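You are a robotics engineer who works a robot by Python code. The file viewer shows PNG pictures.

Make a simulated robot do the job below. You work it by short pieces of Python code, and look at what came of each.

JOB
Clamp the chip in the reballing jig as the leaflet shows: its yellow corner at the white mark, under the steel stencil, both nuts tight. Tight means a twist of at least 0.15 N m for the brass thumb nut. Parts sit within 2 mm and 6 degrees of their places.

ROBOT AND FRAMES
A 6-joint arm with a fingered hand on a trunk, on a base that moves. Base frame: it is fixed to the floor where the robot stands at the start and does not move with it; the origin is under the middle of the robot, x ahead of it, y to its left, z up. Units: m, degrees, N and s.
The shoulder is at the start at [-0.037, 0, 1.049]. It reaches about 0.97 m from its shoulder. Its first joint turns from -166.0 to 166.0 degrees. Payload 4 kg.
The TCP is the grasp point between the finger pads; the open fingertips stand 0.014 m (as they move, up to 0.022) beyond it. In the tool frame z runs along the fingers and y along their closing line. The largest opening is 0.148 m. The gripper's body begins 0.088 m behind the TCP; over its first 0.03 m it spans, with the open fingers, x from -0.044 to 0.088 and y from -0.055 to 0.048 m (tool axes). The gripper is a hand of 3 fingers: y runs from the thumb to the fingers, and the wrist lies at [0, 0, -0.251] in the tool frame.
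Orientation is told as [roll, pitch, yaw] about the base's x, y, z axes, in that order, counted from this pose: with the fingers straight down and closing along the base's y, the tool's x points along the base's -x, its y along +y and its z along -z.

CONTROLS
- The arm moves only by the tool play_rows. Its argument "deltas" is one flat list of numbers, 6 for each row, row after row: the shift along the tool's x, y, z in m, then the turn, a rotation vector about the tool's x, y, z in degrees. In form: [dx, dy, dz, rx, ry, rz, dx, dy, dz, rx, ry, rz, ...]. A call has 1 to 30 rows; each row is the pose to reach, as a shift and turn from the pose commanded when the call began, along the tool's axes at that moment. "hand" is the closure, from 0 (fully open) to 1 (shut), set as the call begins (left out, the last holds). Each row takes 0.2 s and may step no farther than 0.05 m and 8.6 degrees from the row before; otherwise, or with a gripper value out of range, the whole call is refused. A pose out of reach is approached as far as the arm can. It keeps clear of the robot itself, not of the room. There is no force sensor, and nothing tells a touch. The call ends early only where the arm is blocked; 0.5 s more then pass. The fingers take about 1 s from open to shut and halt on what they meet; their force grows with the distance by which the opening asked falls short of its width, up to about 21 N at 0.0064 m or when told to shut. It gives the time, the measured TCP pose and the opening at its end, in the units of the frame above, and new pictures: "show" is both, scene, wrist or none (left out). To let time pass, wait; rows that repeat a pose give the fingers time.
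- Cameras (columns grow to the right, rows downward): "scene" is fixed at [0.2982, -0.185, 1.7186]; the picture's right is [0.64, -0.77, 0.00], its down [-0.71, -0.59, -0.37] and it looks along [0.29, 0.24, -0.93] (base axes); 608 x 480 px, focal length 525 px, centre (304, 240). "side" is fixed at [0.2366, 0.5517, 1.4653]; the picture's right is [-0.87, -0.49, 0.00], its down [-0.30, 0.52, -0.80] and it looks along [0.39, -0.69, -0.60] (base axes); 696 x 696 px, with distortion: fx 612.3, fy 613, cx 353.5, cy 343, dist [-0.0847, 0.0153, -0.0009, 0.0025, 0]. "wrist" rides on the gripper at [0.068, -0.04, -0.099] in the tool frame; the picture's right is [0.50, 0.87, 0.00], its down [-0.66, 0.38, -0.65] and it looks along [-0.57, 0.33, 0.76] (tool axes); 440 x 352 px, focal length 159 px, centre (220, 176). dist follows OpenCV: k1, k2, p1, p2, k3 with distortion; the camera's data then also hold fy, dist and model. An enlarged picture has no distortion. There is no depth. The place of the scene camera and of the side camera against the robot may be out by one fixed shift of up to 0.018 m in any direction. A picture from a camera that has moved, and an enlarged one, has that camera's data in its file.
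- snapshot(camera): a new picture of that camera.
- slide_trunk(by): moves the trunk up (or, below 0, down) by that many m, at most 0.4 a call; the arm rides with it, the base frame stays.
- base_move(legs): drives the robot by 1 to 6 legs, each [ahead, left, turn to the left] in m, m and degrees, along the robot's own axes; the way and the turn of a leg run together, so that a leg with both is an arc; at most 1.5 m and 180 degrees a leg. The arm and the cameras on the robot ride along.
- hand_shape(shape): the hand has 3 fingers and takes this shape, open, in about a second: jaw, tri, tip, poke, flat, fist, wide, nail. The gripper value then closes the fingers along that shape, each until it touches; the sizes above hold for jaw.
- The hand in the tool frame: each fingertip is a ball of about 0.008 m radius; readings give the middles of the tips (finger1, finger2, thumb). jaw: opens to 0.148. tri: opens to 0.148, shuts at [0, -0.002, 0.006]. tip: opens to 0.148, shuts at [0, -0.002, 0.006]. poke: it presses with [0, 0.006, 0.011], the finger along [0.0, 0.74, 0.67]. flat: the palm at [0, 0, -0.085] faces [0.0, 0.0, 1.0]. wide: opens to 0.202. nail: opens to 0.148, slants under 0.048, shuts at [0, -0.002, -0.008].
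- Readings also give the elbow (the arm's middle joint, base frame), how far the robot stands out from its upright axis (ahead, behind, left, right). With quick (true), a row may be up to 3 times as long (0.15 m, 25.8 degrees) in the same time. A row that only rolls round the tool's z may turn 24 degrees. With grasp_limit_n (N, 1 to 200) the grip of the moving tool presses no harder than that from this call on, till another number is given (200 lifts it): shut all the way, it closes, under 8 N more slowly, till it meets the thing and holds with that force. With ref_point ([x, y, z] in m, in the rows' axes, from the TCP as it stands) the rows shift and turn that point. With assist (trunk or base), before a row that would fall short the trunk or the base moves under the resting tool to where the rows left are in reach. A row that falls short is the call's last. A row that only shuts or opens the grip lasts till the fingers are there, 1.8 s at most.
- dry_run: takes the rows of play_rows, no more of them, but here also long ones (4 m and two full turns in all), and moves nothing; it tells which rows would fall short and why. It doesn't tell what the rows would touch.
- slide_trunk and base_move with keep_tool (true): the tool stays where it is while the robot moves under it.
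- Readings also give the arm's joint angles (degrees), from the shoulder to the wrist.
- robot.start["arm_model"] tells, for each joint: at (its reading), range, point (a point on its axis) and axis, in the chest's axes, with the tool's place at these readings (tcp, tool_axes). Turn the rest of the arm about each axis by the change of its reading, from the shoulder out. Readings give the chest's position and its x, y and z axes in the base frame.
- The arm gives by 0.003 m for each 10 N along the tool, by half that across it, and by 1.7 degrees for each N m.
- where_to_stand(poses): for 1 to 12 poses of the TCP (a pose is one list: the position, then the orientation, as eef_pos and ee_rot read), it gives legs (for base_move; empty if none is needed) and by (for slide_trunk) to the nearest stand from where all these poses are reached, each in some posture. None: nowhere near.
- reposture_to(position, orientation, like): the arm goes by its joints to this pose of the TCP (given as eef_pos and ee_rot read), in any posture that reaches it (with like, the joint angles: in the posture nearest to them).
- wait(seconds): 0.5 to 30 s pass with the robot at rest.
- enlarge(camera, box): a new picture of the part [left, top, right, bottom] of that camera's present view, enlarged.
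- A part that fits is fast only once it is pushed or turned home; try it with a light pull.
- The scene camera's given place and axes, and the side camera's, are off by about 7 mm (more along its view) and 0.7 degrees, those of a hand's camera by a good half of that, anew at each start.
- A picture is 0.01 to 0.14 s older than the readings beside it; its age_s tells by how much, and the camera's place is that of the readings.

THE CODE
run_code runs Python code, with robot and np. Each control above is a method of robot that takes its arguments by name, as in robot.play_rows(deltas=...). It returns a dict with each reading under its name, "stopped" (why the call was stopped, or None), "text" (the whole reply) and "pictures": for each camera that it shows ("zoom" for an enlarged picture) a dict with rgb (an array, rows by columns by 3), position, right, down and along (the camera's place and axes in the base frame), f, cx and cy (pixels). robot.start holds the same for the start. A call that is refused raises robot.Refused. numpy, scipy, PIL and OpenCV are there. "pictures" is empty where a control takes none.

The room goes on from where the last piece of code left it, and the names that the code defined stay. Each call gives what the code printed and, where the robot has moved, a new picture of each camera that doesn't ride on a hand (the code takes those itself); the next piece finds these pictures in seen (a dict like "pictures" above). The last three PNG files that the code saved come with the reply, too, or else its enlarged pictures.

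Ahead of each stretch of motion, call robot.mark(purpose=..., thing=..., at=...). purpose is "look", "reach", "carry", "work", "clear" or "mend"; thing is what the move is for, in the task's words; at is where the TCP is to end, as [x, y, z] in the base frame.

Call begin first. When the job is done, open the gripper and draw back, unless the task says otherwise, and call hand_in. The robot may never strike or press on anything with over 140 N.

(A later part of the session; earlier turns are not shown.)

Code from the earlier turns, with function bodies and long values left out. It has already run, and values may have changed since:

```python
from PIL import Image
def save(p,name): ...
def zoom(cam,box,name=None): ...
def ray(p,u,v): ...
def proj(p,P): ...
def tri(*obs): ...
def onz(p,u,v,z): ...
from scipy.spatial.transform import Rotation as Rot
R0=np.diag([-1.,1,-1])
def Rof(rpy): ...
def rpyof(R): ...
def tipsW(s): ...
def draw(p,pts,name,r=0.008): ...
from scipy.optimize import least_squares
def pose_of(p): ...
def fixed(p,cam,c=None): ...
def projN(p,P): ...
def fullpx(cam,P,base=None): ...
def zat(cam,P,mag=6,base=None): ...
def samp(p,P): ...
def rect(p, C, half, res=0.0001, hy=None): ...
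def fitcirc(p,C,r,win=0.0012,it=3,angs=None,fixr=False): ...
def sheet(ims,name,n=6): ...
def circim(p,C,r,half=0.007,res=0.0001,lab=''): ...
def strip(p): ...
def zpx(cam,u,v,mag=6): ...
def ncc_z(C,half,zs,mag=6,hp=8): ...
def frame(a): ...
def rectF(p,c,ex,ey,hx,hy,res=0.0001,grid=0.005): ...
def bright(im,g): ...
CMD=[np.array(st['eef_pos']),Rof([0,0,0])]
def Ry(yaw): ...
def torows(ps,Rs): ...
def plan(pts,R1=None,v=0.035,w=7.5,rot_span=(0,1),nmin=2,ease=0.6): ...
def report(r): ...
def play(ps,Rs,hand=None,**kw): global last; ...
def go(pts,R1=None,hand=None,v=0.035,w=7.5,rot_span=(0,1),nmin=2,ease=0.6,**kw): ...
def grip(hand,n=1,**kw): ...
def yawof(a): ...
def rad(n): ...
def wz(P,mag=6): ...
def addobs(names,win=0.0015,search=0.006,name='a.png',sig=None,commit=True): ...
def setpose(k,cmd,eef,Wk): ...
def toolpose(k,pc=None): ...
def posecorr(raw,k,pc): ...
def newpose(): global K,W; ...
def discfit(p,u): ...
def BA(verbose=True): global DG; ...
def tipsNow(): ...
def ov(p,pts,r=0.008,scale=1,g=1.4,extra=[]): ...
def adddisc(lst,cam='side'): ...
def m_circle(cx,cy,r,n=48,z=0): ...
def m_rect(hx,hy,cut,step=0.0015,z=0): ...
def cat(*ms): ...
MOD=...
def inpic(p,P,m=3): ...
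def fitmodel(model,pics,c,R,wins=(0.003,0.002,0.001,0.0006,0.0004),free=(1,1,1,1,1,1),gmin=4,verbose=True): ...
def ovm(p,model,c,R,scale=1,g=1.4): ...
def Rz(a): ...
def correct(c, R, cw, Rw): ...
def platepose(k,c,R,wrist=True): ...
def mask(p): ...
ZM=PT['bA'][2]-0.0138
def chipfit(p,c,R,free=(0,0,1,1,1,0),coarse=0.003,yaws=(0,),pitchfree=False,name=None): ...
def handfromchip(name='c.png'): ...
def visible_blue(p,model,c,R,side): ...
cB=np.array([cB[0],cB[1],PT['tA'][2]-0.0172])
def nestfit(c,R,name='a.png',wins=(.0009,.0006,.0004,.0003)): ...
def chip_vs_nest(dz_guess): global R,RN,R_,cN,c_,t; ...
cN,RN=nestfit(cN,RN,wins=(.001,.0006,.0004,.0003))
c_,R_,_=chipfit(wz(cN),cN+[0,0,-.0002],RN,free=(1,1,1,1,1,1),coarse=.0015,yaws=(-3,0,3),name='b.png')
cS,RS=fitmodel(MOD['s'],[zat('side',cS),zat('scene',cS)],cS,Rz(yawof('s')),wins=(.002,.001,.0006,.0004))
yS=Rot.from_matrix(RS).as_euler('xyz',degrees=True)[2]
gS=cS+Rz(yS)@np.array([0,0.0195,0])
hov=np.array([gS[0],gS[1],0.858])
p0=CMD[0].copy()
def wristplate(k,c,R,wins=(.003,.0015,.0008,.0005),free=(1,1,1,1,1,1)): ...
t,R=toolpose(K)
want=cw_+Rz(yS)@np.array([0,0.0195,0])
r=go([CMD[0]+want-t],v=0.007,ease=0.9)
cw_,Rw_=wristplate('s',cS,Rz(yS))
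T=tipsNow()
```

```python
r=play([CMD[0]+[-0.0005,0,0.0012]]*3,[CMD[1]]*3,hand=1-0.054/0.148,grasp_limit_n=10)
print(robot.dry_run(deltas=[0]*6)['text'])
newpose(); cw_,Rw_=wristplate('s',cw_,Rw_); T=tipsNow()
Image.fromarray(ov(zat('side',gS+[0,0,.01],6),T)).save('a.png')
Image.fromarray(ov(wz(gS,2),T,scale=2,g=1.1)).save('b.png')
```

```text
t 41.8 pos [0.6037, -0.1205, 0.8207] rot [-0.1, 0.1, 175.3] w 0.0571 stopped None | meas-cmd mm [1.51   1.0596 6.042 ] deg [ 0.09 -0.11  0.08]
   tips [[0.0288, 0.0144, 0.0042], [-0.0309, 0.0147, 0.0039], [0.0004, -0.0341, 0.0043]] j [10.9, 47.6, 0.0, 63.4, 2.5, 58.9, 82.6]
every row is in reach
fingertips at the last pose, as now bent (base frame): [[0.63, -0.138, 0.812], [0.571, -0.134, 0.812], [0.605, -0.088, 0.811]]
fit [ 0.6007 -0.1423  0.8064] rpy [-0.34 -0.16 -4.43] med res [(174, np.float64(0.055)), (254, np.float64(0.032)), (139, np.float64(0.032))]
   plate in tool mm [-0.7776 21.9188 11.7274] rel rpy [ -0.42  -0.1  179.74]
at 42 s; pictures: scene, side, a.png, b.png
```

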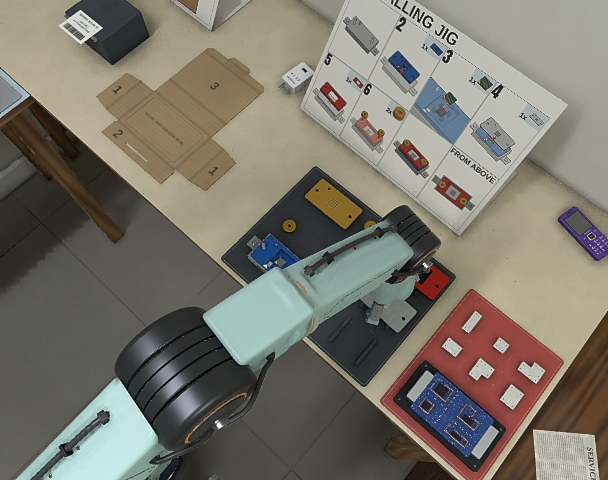

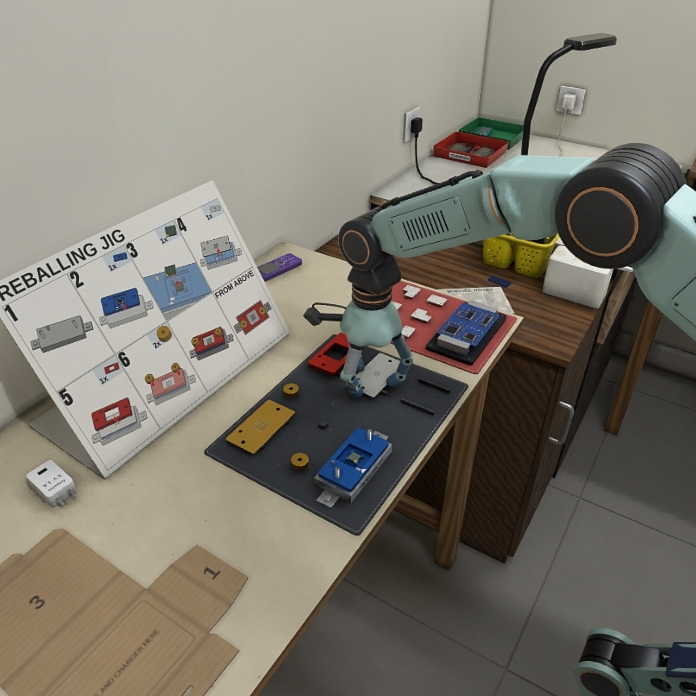

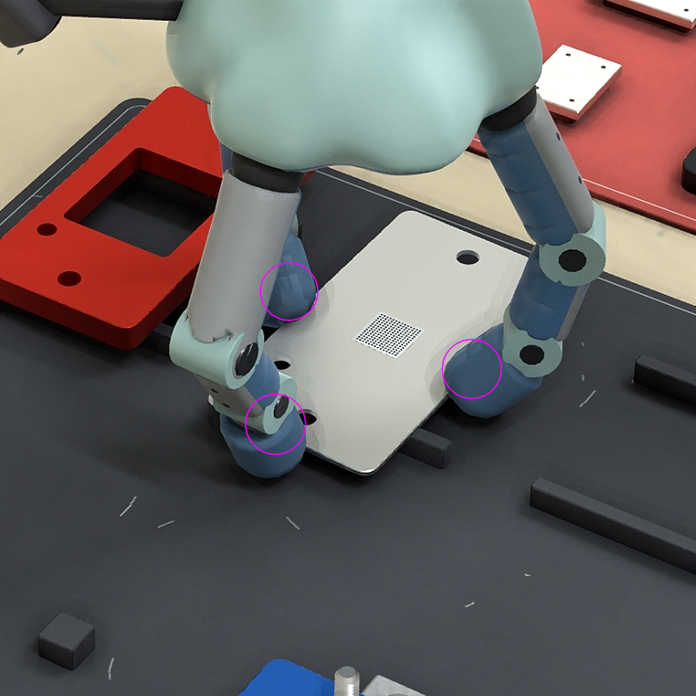

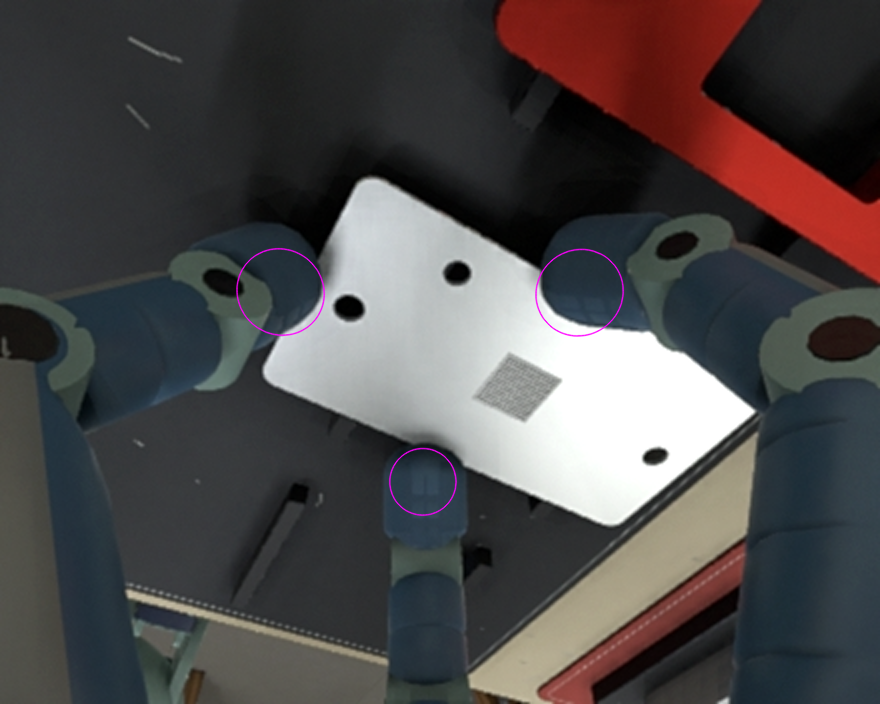

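```python
robot.mark(purpose='carry',thing='steel stencil',at=[float(cB[0]),float(cB[1]+.022),0.835])
p0=CMD[0].copy(); ps=[p0+[0,0,d] for d in(.003,.007,.011)]
r=play(ps,[CMD[1]]*len(ps))
newpose(); T=tipsNow()
Image.fromarray(ov(zat('side',gS+[0,0,.01],6),T)).save('a.png')
Image.fromarray(ov(wz(gS,2),T,scale=2,g=1.1)).save('b.png')
for dz in(0,.005):
    c1,R1=wristplate('s',cw_+[0,0,dz],Rw_)
```

```text
t 42.9 pos [0.6021, -0.1212, 0.827] rot [-0.2, -0.1, 175.4] w 0.0534 stopped None | meas-cmd mm [-0.09    0.3596  1.342 ] deg [0.21 0.08 0.18]
   tips [[0.0303, 0.0182, 0.0053], [-0.03, 0.018, 0.0061], [0.0, -0.034, 0.0063]] j [11.0, 47.1, 0.0, 63.4, 2.5, 59.6, 82.5]
fit [ 0.6017 -0.1405  0.8102] rpy [ 1.33 -2.41 -6.31] med res [(103, np.float64(0.057)), (121, np.float64(0.047)), (56, np.float64(0.041))]
   plate in tool mm [ 0.606  18.9468 15.8475] rel rpy [   1.11   -2.55 -178.42]
fit [ 0.6044 -0.1403  0.815 ] rpy [-1.8  -5.12 -3.61] med res [(109, np.float64(0.07)), (178, np.float64(0.062)), (115, np.float64(0.077))]
   plate in tool mm [ 3.2639 18.4952 11.1009] rel rpy [ -1.87  -5.26 179.1 ]
at 43 s; pictures: scene, side, a.png, b.png
```

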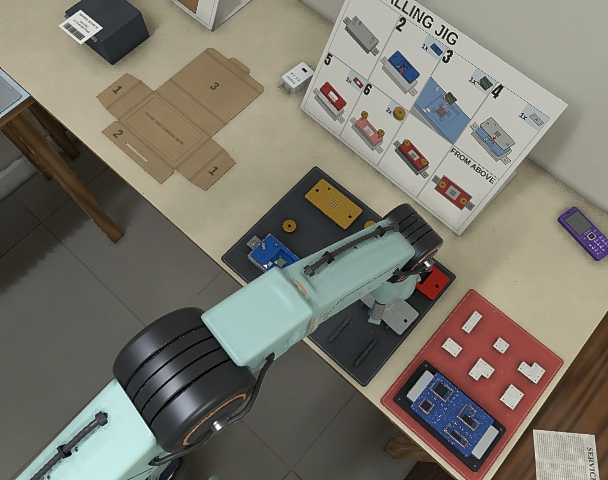

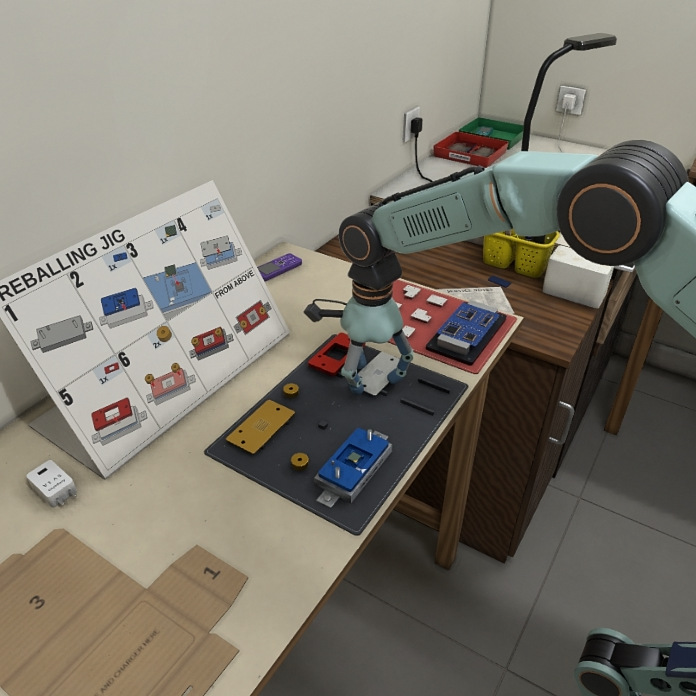

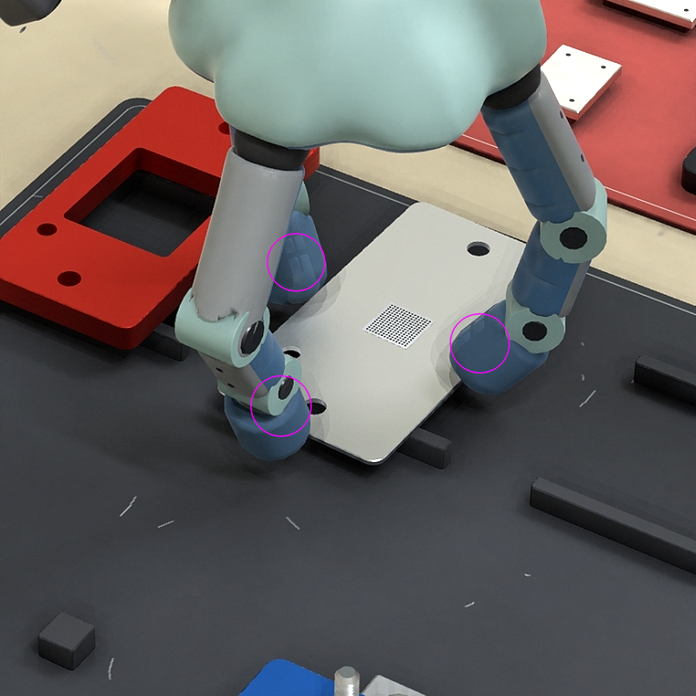

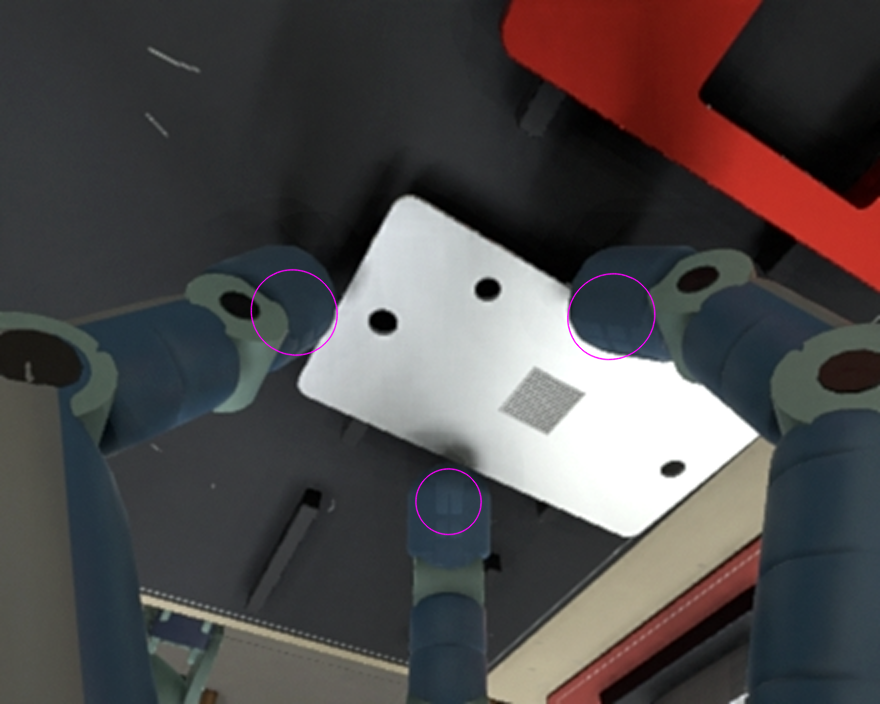

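```python
def pnp_plate(p,uvs,c,R):
    M={'A':[0,.042,0],'B':[0,-.042,0],'P':[.018,.027,0],'C':[0,0,0]}
    f=lambda x:np.concatenate([projN(pp,c+x[3:]+Rot.from_rotvec(x[:3]).as_matrix()@R@np.array(M[k]))-np.array(uv) for pp,u in zip(p,uvs) for k,uv in u.items()])
    s=least_squares(f,np.zeros(6),x_scale=1e-3); print('pnp res',np.round(s.fun,1)); return c+s.x[3:],Rot.from_rotvec(s.x[:3]).as_matrix()@R
pa=zat('side',gS+[0,0,.01],6); pb=wz(gS,2)
c1,R1=pnp_plate([pa,pb],[{'B':(478.5,248.5),'C':(398,326)},{'A':(383.5/2,321.5/2),'P':(487.5/2,289.5/2),'B':(673/2,469/2),'C':(542/2,400.5/2)}],cw_,Rw_)
print(c1,Rot.from_matrix(R1).as_euler('xyz',degrees=True))
c1,R1=wristplate('s',c1,R1,wins=(.001,.0006,.0004))
c2,R2=fitmodel(MOD['s'],[zat('side',c1),zat('scene',c1)],c1,R1,wins=(.0015,.001,.0006,.0004)); print('start',cS)
Image.fromarray(ovm(pb,MOD['s'],c1,R1,2,g=1.1)).save('b.png')
Image.fromarray(ovm(pa,MOD['s'],c2,R2,1,g=1.8)).save('a.png')
```

```text
pnp res [ 0.7 -0.7  1.5 -1.6 -0.7 -1.3 -0.4 -0.  -0.6 -2.4 -0.8 -1.1]
[ 0.6009 -0.1469  0.8075] [ 0.1658 -4.9502 -4.917 ]
fit [ 0.6003 -0.1478  0.807 ] rpy [-0.82 -2.99 -4.49] med res [(157, np.float64(0.045)), (205, np.float64(0.071)), (98, np.float64(0.084))]
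   plate in tool mm [-0.1911 26.3145 19.0727] rel rpy [ -0.96  -3.1  179.86]
fit [ 0.6007 -0.1463  0.8074] rpy [ 0.13  0.24 -4.95] med res [(251, np.float64(0.079)), (167, np.float64(0.044))]
start [ 0.6015 -0.1402  0.8073]
at 43 s; pictures: b.png, a.png
```

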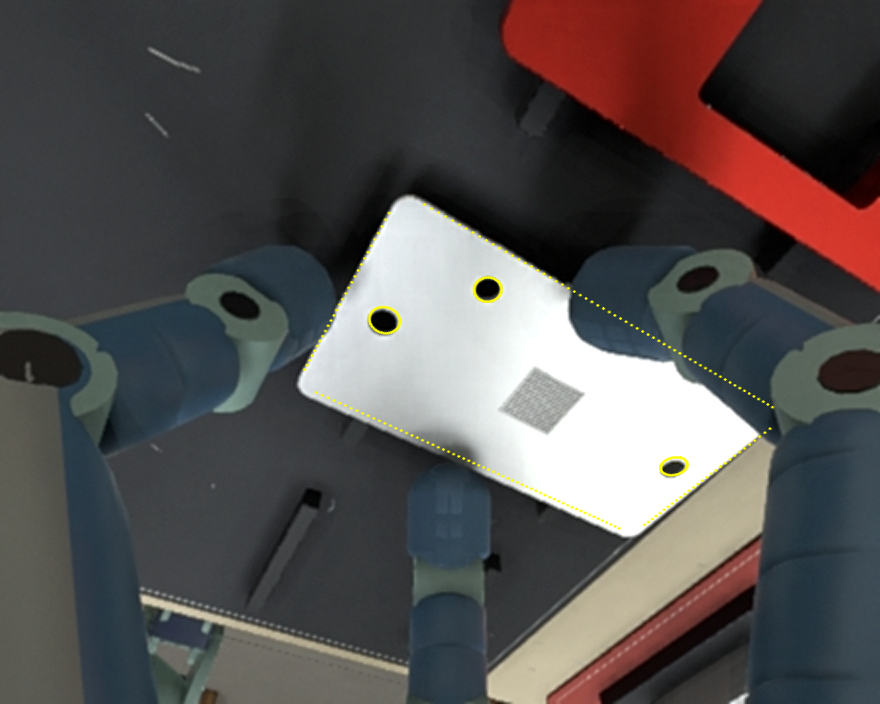

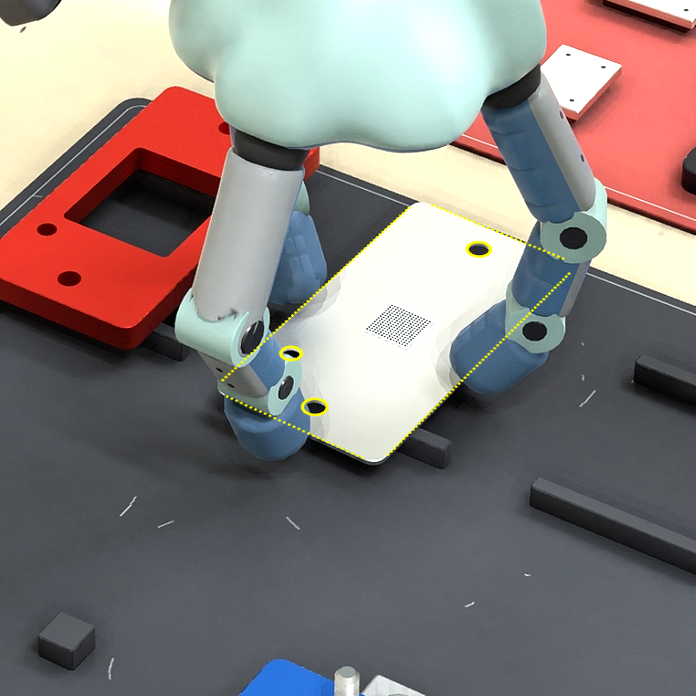

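```python
cS,RS=c2.copy(),Rz(-4.95); yS=-4.95
cw_,Rw_=wristplate('s',cS+[0,-.0005,-.0005],RS,free=(0,0,1,1,1,1)); t,R=toolpose(K)
want=cw_+RS@np.array([0,0.0195,0]); want[2]=cw_[2]-0.0085+0.0176
mv=want-t; print('move',mv*1e3)
robot.mark(purpose='mend',thing='steel stencil',at=[float(x) for x in want])
p0=CMD[0].copy(); ps=[p0+mv*np.array([a,a,b]) for a,b in((.4,0),(.85,0),(1,.2),(1,.6),(1,.9),(1,1))]
r=play(ps,[Ry(-180+yS-0.1)]*len(ps),hand=1-0.075/0.148,grasp_limit_n=200)
newpose(); cw_,Rw_=wristplate('s',cw_,Rw_); T=tipsNow()
Image.fromarray(ov(zat('side',gS+[0,0,.01],6),T)).save('a.png')
Image.fromarray(ov(wz(gS,2),T,scale=2,g=1.1)).save('b.png')
```

```text
fit [ 0.6004 -0.1474  0.8083] rpy [ 0.    0.   -5.06] med res [(190, np.float64(0.096)), (267, np.float64(0.061)), (141, np.float64(0.055))]
   plate in tool mm [-0.1247 25.9684 17.7412] rel rpy [  -0.15   -0.11 -179.61]
move [-0.5867 -6.3944 -8.7106]
t 44.3 pos [0.6026, -0.1281, 0.8193] rot [-0.2, -0.1, 174.9] w 0.0747 stopped None | meas-cmd mm [ 0.9967 -0.1459  2.3526] deg [ 0.21  0.08 -0.05]
   tips [[0.0391, 0.0227, 0.0056], [-0.0392, 0.022, 0.0065], [0.0001, -0.0455, 0.0054]] j [11.6, 47.7, 0.0, 63.5, 2.6, 58.9, 82.4]
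fit [ 0.6006 -0.147   0.8068] rpy [-0.32 -0.18 -4.86] med res [(195, np.float64(0.031)), (278, np.float64(0.028)), (145, np.float64(0.028))]
   plate in tool mm [ 0.5068 19.1065 11.1364] rel rpy [ -0.45  -0.27 179.77]
at 44 s; pictures: scene, side, a.png, b.png
```

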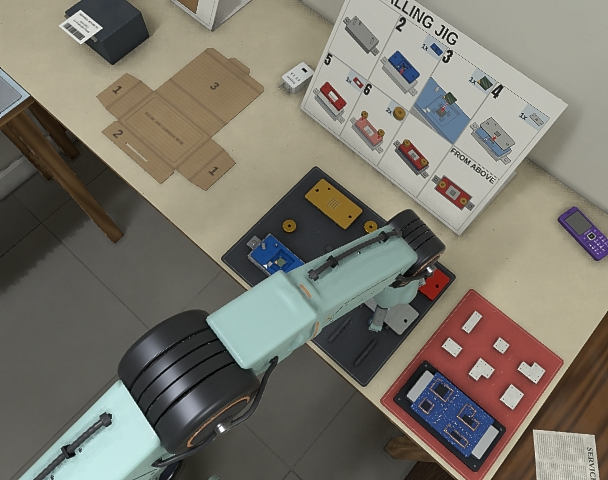

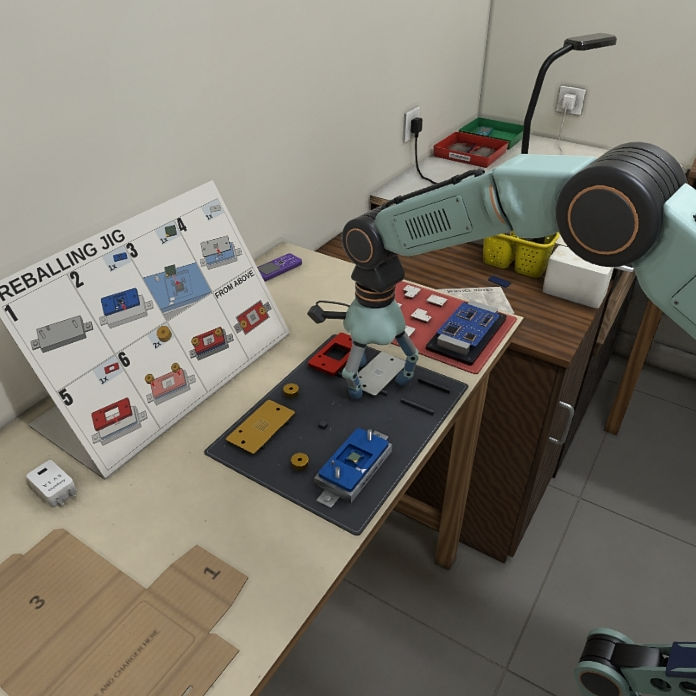

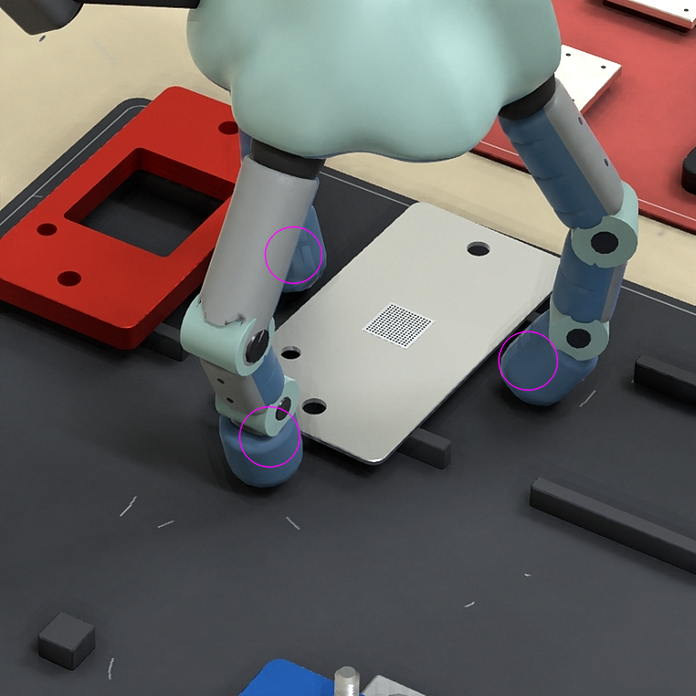

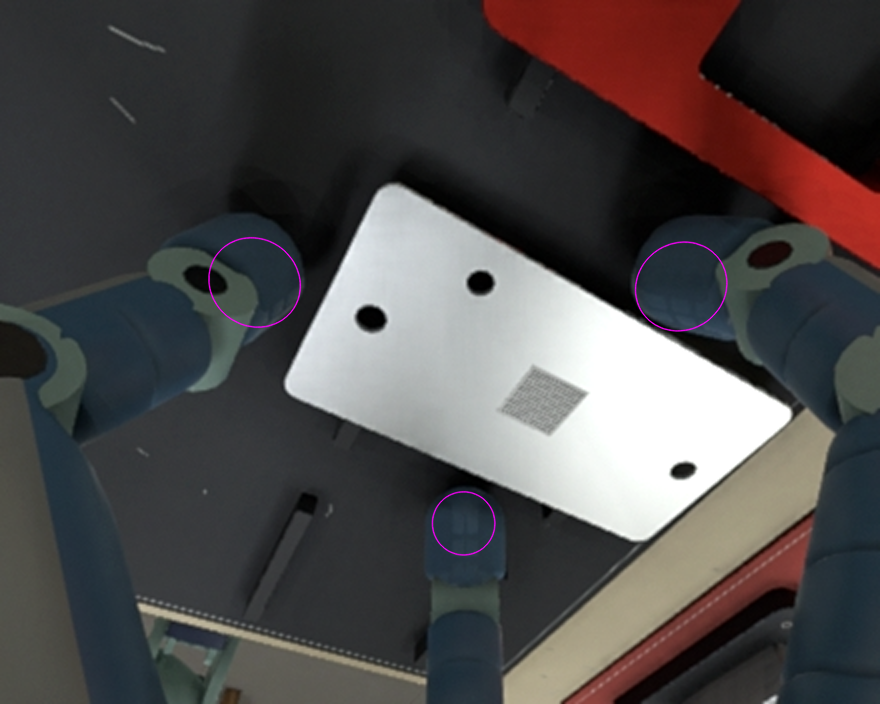

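```python
robot.mark(purpose='reach',thing='steel stencil',at=[float(x) for x in want])
r=play([CMD[0]+[0,0,-0.0015]]*4,[CMD[1]]*4,hand=1-0.058/0.148,grasp_limit_n=3)
print(robot.dry_run(deltas=[0]*6)['text'])
newpose(); cw_,Rw_=wristplate('s',cw_,Rw_); T=tipsNow()
Image.fromarray(ov(zat('side',gS+[0,0,.01],6),T)).save('a.png')
Image.fromarray(ov(wz(gS,2),T,scale=2,g=1.1)).save('b.png')
```

```text
t 45.6 pos [0.6022, -0.1284, 0.8172] rot [-0.1, -0.1, 174.9] w 0.0606 stopped None | meas-cmd mm [ 0.5967 -0.4459  1.7526] deg [ 0.11  0.09 -0.05]
   tips [[0.0329, 0.0189, 0.0056], [-0.0342, 0.0188, 0.0056], [0.0003, -0.0374, 0.0059]] j [11.6, 47.8, 0.0, 63.5, 2.5, 58.8, 82.4]
every row is in reach
fingertips at the last pose, as now bent (base frame): [[0.633, -0.15, 0.81], [0.566, -0.144, 0.81], [0.605, -0.091, 0.81]]
fit [ 0.5992 -0.1496  0.8063] rpy [-0.27 -0.13 -5.45] med res [(183, np.float64(0.048)), (273, np.float64(0.049)), (160, np.float64(0.053))]
   plate in tool mm [-0.8312 21.8137  9.7041] rel rpy [  -0.31   -0.22 -179.62]
at 46 s; pictures: scene, side, a.png, b.png
```

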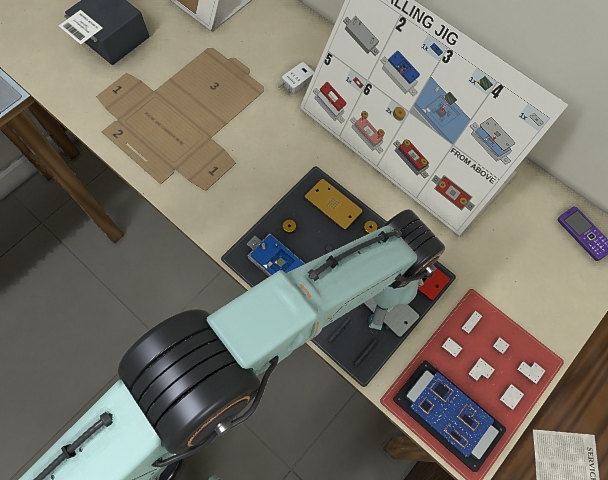

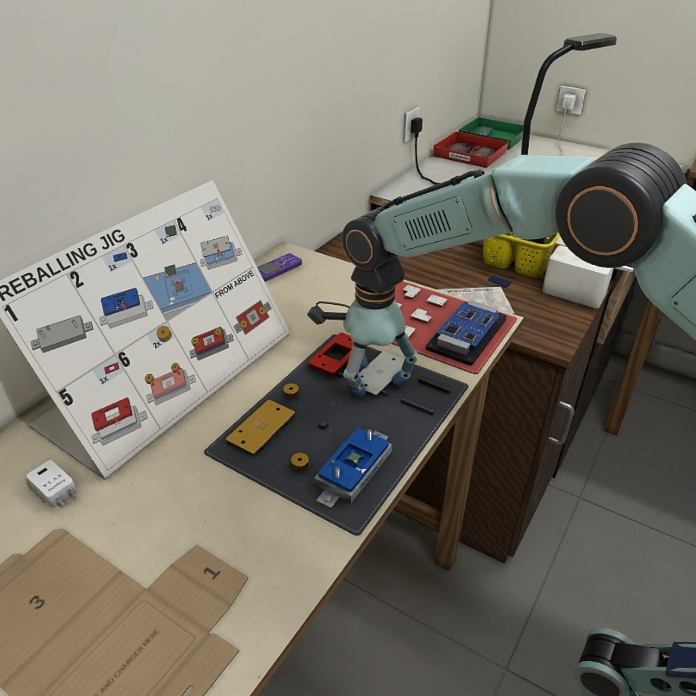

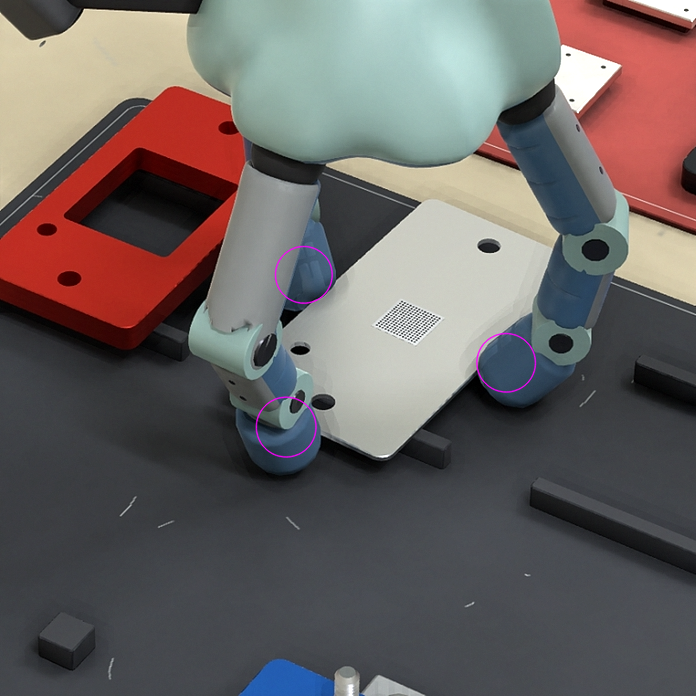

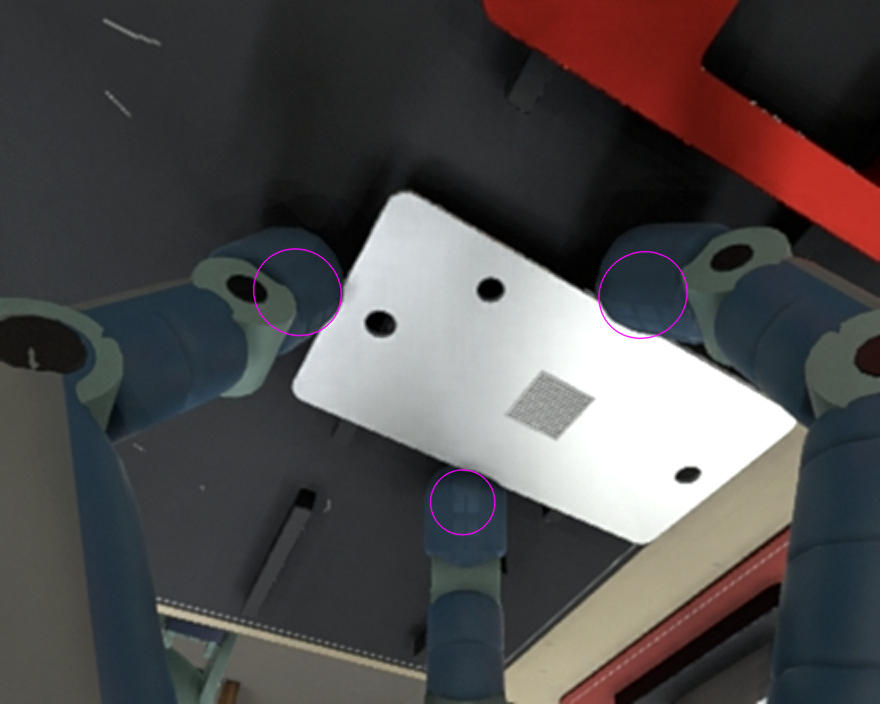

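```python
t,R=toolpose(K); inh_c=R.T@(cw_-t); inh_R=R.T@Rw_
robot.mark(purpose='carry',thing='steel stencil',at=[float(cB[0]),float(cB[1]+.022),0.835])
p0=CMD[0].copy(); ps=[p0+[0,0,d] for d in(.0015,.0045,.008)]
r=play(ps,[CMD[1]]*len(ps))
newpose(); T=tipsNow(); t,R=toolpose(K)
pa=zat('side',gS+[0,0,.01],6); pb=wz(gS,2)
c1,R1=wristplate('s',t+R@inh_c,R@inh_R)
c2,R2=fitmodel(MOD['s'],[zat('side',c1),zat('scene',c1)],c1,R1,wins=(.0015,.001,.0006,.0004))
Image.fromarray(ovm(pb,MOD['s'],c1,R1,2,g=1.1)).save('b.png')
Image.fromarray(ovm(pa,MOD['s'],c2,R2,1,g=1.5)).save('a.png')
```

```text
t 46.6 pos [0.6006, -0.1269, 0.8243] rot [-0.2, -0.1, 174.9] w 0.057 stopped None | meas-cmd mm [-1.0033  1.0541  0.8526] deg [ 0.21  0.08 -0.05]
   tips [[0.031, 0.0181, 0.0058], [-0.0312, 0.0179, 0.0065], [0.0003, -0.0374, 0.0059]] j [11.6, 47.1, 0.0, 63.5, 2.6, 59.5, 82.4]
fit [ 0.5991 -0.1487  0.816 ] rpy [ 1.39 -2.09 -5.1 ] med res [(42, np.float64(0.13)), (67, np.float64(0.16)), (35, np.float64(0.199))]
   plate in tool mm [-0.3102 21.1436  8.2222] rel rpy [  1.26  -2.18 179.97]
fit [ 0.5996 -0.1491  0.8146] rpy [ 1.47 -1.67 -5.39] med res [(70, np.float64(0.133)), (64, np.float64(0.102))]
at 47 s; pictures: scene, side, b.png, a.png
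```

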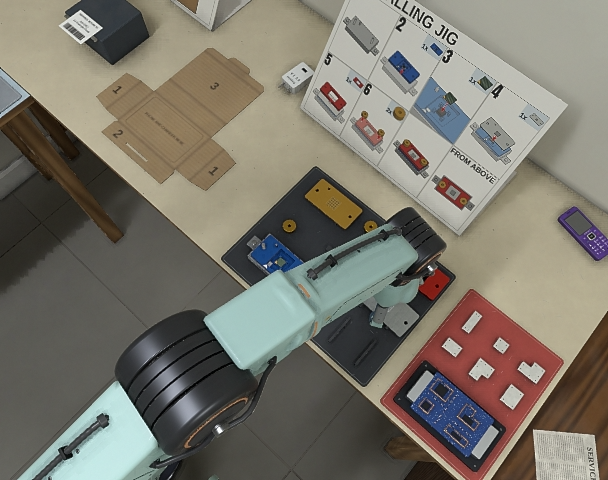

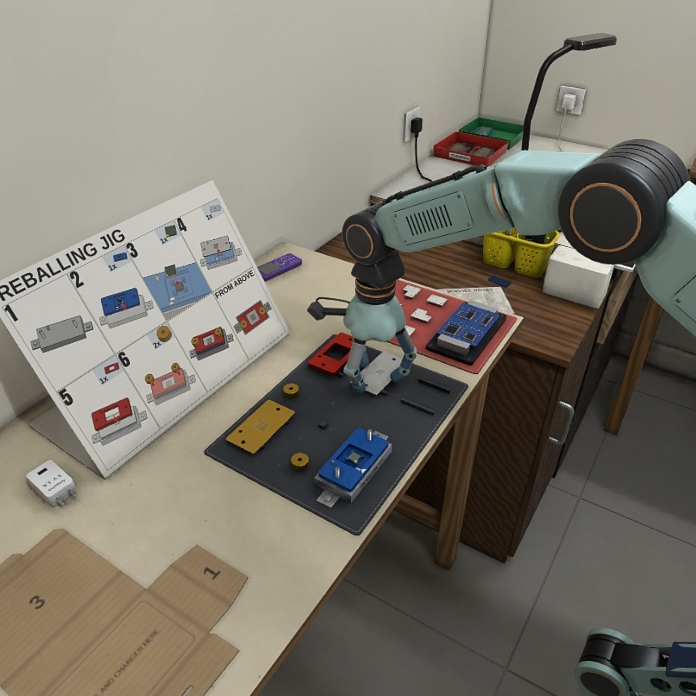

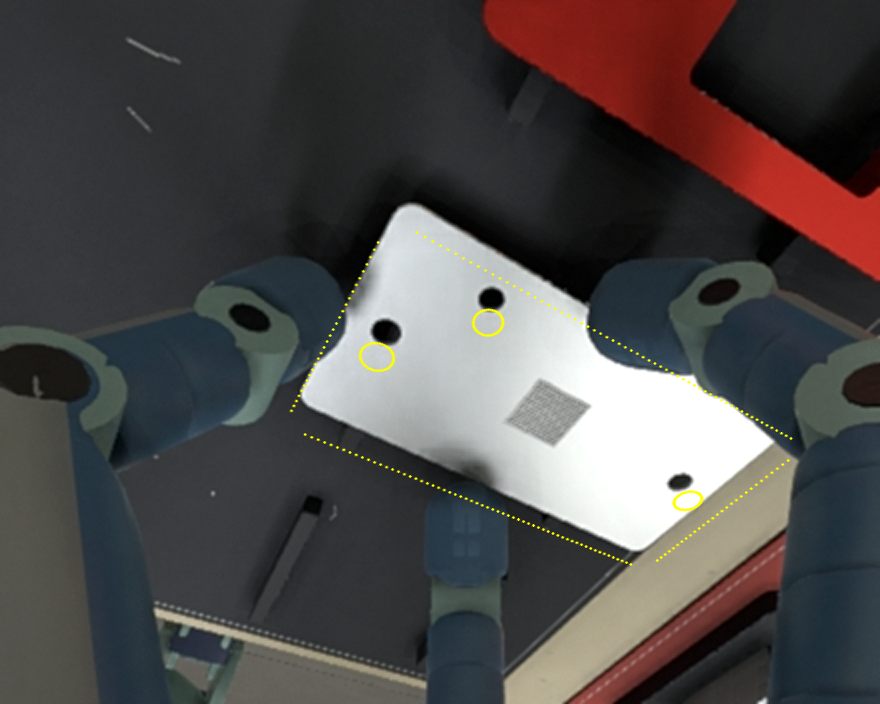

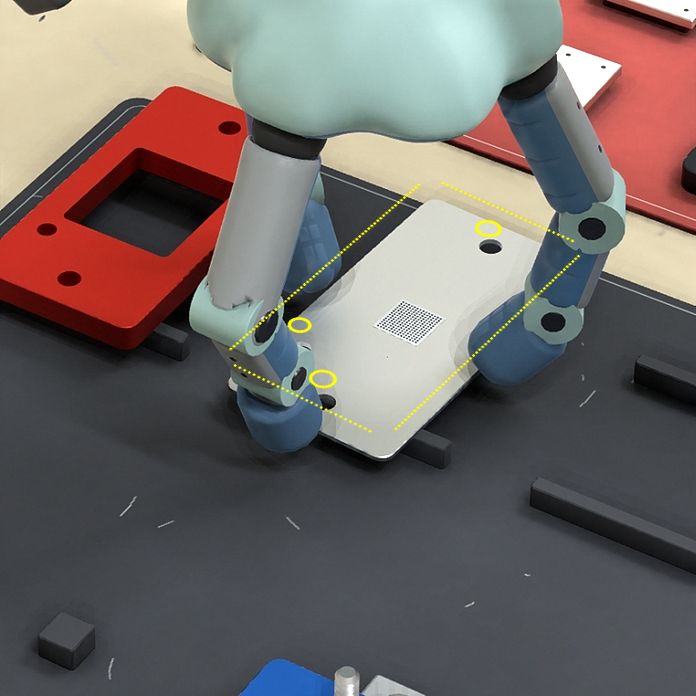

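```python
cw_,Rw_=wristplate('s',cw_+[0,0,0.0003],Rw_)
c2,R2=fitmodel(MOD['s'],[zat('side',cw_),zat('scene',cw_)],cw_,Rw_,wins=(.0015,.001,.0006,.0004))
t,R=toolpose(K); T=tipsNow()
print('tips in stencil frame',(T-cw_)@Rw_*1e3)
sheet([ov(wz(P+[0,0,-.008],6),[P],g=2.5) for P in T]+[ov(zat('side',T[1],6),[T[1]],g=2.5)[172:524,128:568]],'a.png',2)
```

```text
fit [ 0.5984 -0.1497  0.8065] rpy [-0.25 -0.18 -5.69] med res [(186, np.float64(0.051)), (264, np.float64(0.049)), (139, np.float64(0.051))]
   plate in tool mm [-0.8676 22.1863 17.6707] rel rpy [  -0.38   -0.26 -179.38]
fit [ 0.5987 -0.149   0.8074] rpy [ 0.09  0.31 -5.76] med res [(221, np.float64(0.073)), (161, np.float64(0.044))]
tips in stencil frame [[ 31.8769   4.3491  11.7517]
 [-30.3243   3.8859  11.3381]
 [  0.5843  59.5157  12.1646]]
at 47 s; pictures: a.png
```

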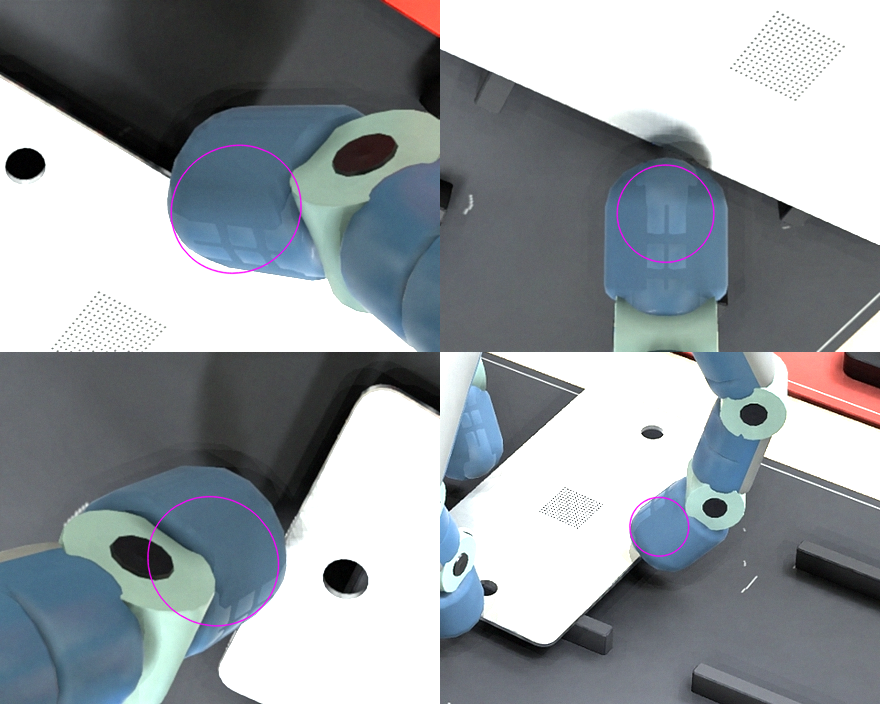

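```python
yS=-5.7; RS=Rz(yS)
want=cw_+RS@np.array([0,0.0200,0.0143]); mv=want-t; print(mv*1e3)
robot.mark(purpose='mend',thing='steel stencil',at=[float(x) for x in want])
p0=CMD[0].copy(); ps=[p0+mv*np.array([a,a,b]) for a,b in((.3,0),(.8,.4),(1,1))]
r=play(ps,[Ry(-180+yS-0.05)]*len(ps),hand=1-0.066/0.148,grasp_limit_n=200)
newpose(); cw_,Rw_=wristplate('s',cw_,Rw_); T=tipsNow(); rel=(T-cw_)@Rw_*1e3; print(rel)
if 7<rel[:2,2].mean()<10:
    r=grip(1-0.040/0.148,grasp_limit_n=5)
    print(robot.dry_run(deltas=[0]*6)['text'])
    newpose(); cw_,Rw_=wristplate('s',cw_,Rw_); T=tipsNow(); print((T-cw_)@Rw_*1e3)
Image.fromarray(ov(zat('side',cw_+[0,0,.01],6),T)).save('a.png')
Image.fromarray(ovm(wz(cw_,2),MOD['s'],cw_,Rw_,2,g=1.1)).save('b.png')
```

```text
[-0.8646 -2.0771 -3.422 ]
t 47.5 pos [0.5996, -0.1299, 0.8205] rot [-0.2, -0.1, 174.3] w 0.0653 stopped None | meas-cmd mm [-1.1387  0.1312  0.4746] deg [0.21 0.08 0.05]
   tips [[0.035, 0.02, 0.0056], [-0.0353, 0.0208, 0.006], [0.0002, -0.0414, 0.006]] j [11.8, 47.3, 0.0, 63.8, 2.7, 59.0, 82.7]
fit [ 0.5988 -0.1501  0.8058] rpy [-0.27 -0.17 -5.82] med res [(197, np.float64(0.022)), (281, np.float64(0.027)), (144, np.float64(0.049))]
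   plate in tool mm [ 0.1324 20.3616 14.1327] rel rpy [  -0.4    -0.26 -179.87]
[[ 34.9052   0.3782   8.3769]
 [-35.394   -0.5735   8.2899]
 [ -0.0292  61.7029   8.5674]]
t 48.4 pos [0.6001, -0.1296, 0.8249] rot [-0.2, 0.0, 174.4] w 0.048 stopped None | meas-cmd mm [-0.6387  0.4312  4.8746] deg [ 0.2  -0.02  0.15]
   tips [[0.0286, 0.0157, 0.0058], [-0.0286, 0.0163, 0.0059], [-0.0001, -0.0302, 0.0062]] j [11.8, 47.2, 0.0, 63.7, 2.7, 59.2, 82.6]
every row is in reach
fingertips at the last pose, as now bent (base frame): [[0.628, -0.149, 0.815], [0.571, -0.143, 0.815], [0.604, -0.1, 0.815]]
fit [ 0.5985 -0.1497  0.8063] rpy [-0.16 -0.36 -5.79] med res [(144, np.float64(0.045)), (225, np.float64(0.051)), (106, np.float64(0.056))]
   plate in tool mm [ 0.0271 19.8939 15.7765] rel rpy [  -0.32   -0.37 -179.83]
[[ 28.6249   4.2242   9.8132]
 [-28.5725   3.4533  10.0826]
 [ -0.2129  50.0395   9.8556]]
at 48 s; pictures: scene, side, a.png, b.png
```

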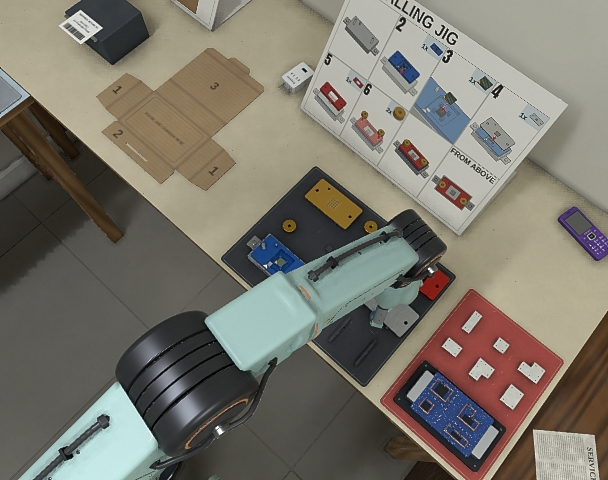

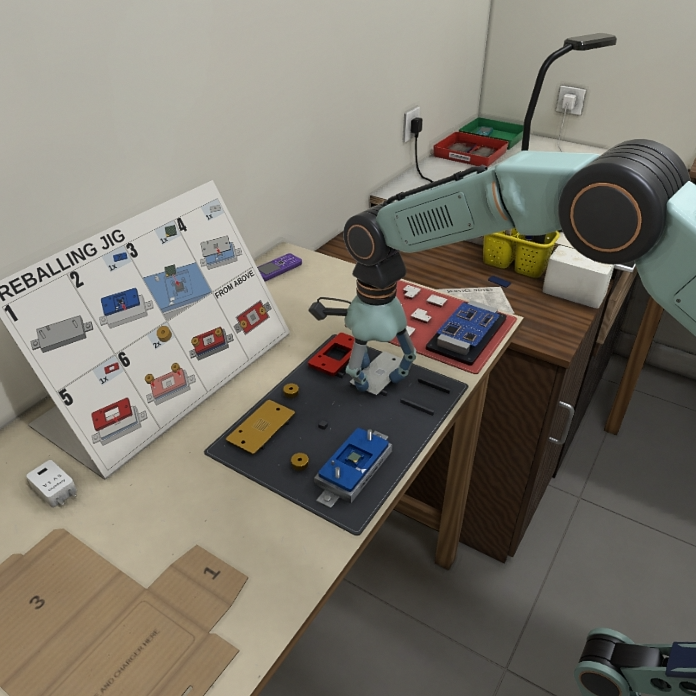

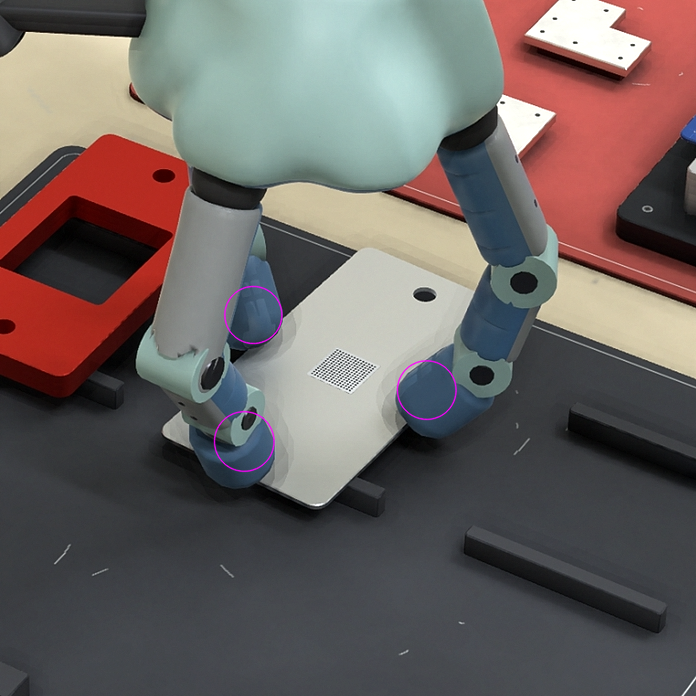

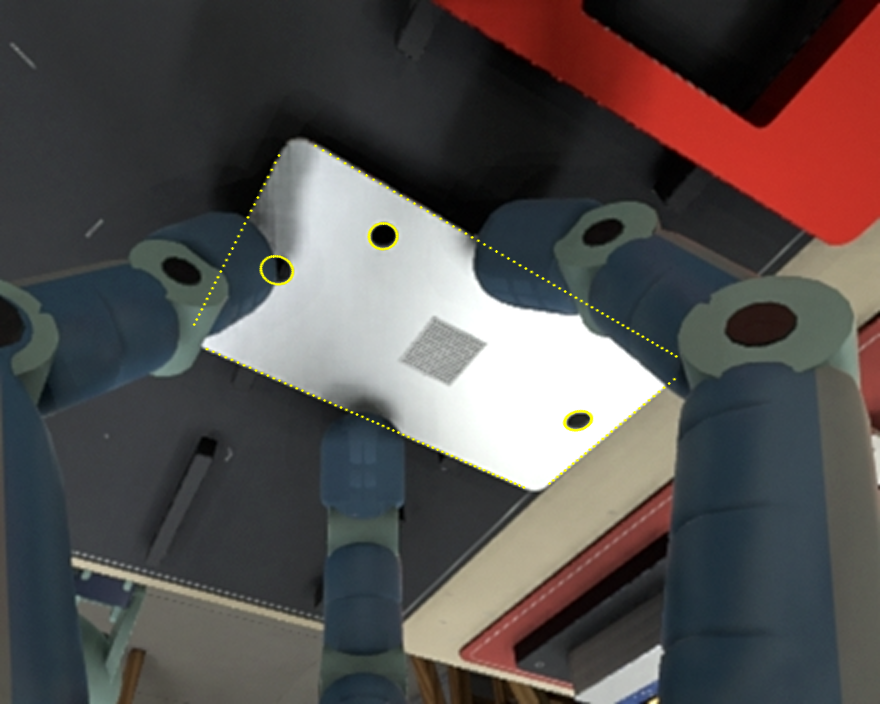

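```python
c2,R2=fitmodel(MOD['s'],[zat('side',cw_),zat('scene',cw_)],cw_+[0,.0005,.001],Rw_,wins=(.0015,.001,.0006,.0004))
t,R=toolpose(K); inh_c=R.T@(cw_-t); inh_R=R.T@Rw_
robot.mark(purpose='carry',thing='steel stencil',at=[float(cB[0]),float(cB[1]+.022),0.835])
p0=CMD[0].copy(); ps=[p0+[0,0,d] for d in(.002,.005,.007)]
r=play(ps,[CMD[1]]*len(ps))
newpose(); T=tipsNow(); t,R=toolpose(K)
pa=zat('side',cw_+[0,0,.01],6); pb=wz(cw_,2)
print('if still on rails'); c1,R1=wristplate('s',cw_,Rw_)
print('if held'); c3,R3=wristplate('s',t+R@inh_c,R@inh_R)
Image.fromarray(ovm(pb,MOD['s'],c1,R1,2,g=1.1)).save('b.png')
Image.fromarray(ovm(pa,MOD['s'],c2,R2,1,g=1.5)).save('a.png')
```

```text
fit [ 0.5988 -0.149   0.8073] rpy [-0.14  0.26 -5.77] med res [(170, np.float64(0.045)), (160, np.float64(0.042))]
t 49.5 pos [0.6016, -0.1293, 0.8278] rot [-0.2, -0.1, 174.4] w 0.0479 stopped None | meas-cmd mm [0.8613 0.7312 0.7746] deg [0.21 0.08 0.15]
   tips [[0.0286, 0.0157, 0.0058], [-0.0284, 0.015, 0.0055], [-0.0001, -0.0302, 0.0062]] j [11.8, 46.8, 0.0, 63.5, 2.6, 59.8, 82.7]
if still on rails
fit [ 0.598  -0.1489  0.8088] rpy [ 3.95  0.42 -7.7 ] med res [(138, np.float64(0.059)), (142, np.float64(0.059)), (53, np.float64(0.064))]
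   plate in tool mm [-1.4556 19.541  19.026 ] rel rpy [   3.84    0.17 -177.94]
if held
fit [ 0.5994 -0.1492  0.8121] rpy [-0.46 -0.32 -6.  ] med res [(144, np.float64(0.052)), (226, np.float64(0.056)), (120, np.float64(0.055))]
   plate in tool mm [-0.0703 19.6836 15.7191] rel rpy [  -0.59   -0.43 -179.65]
at 49 s; pictures: scene, side, b.png, a.png
```

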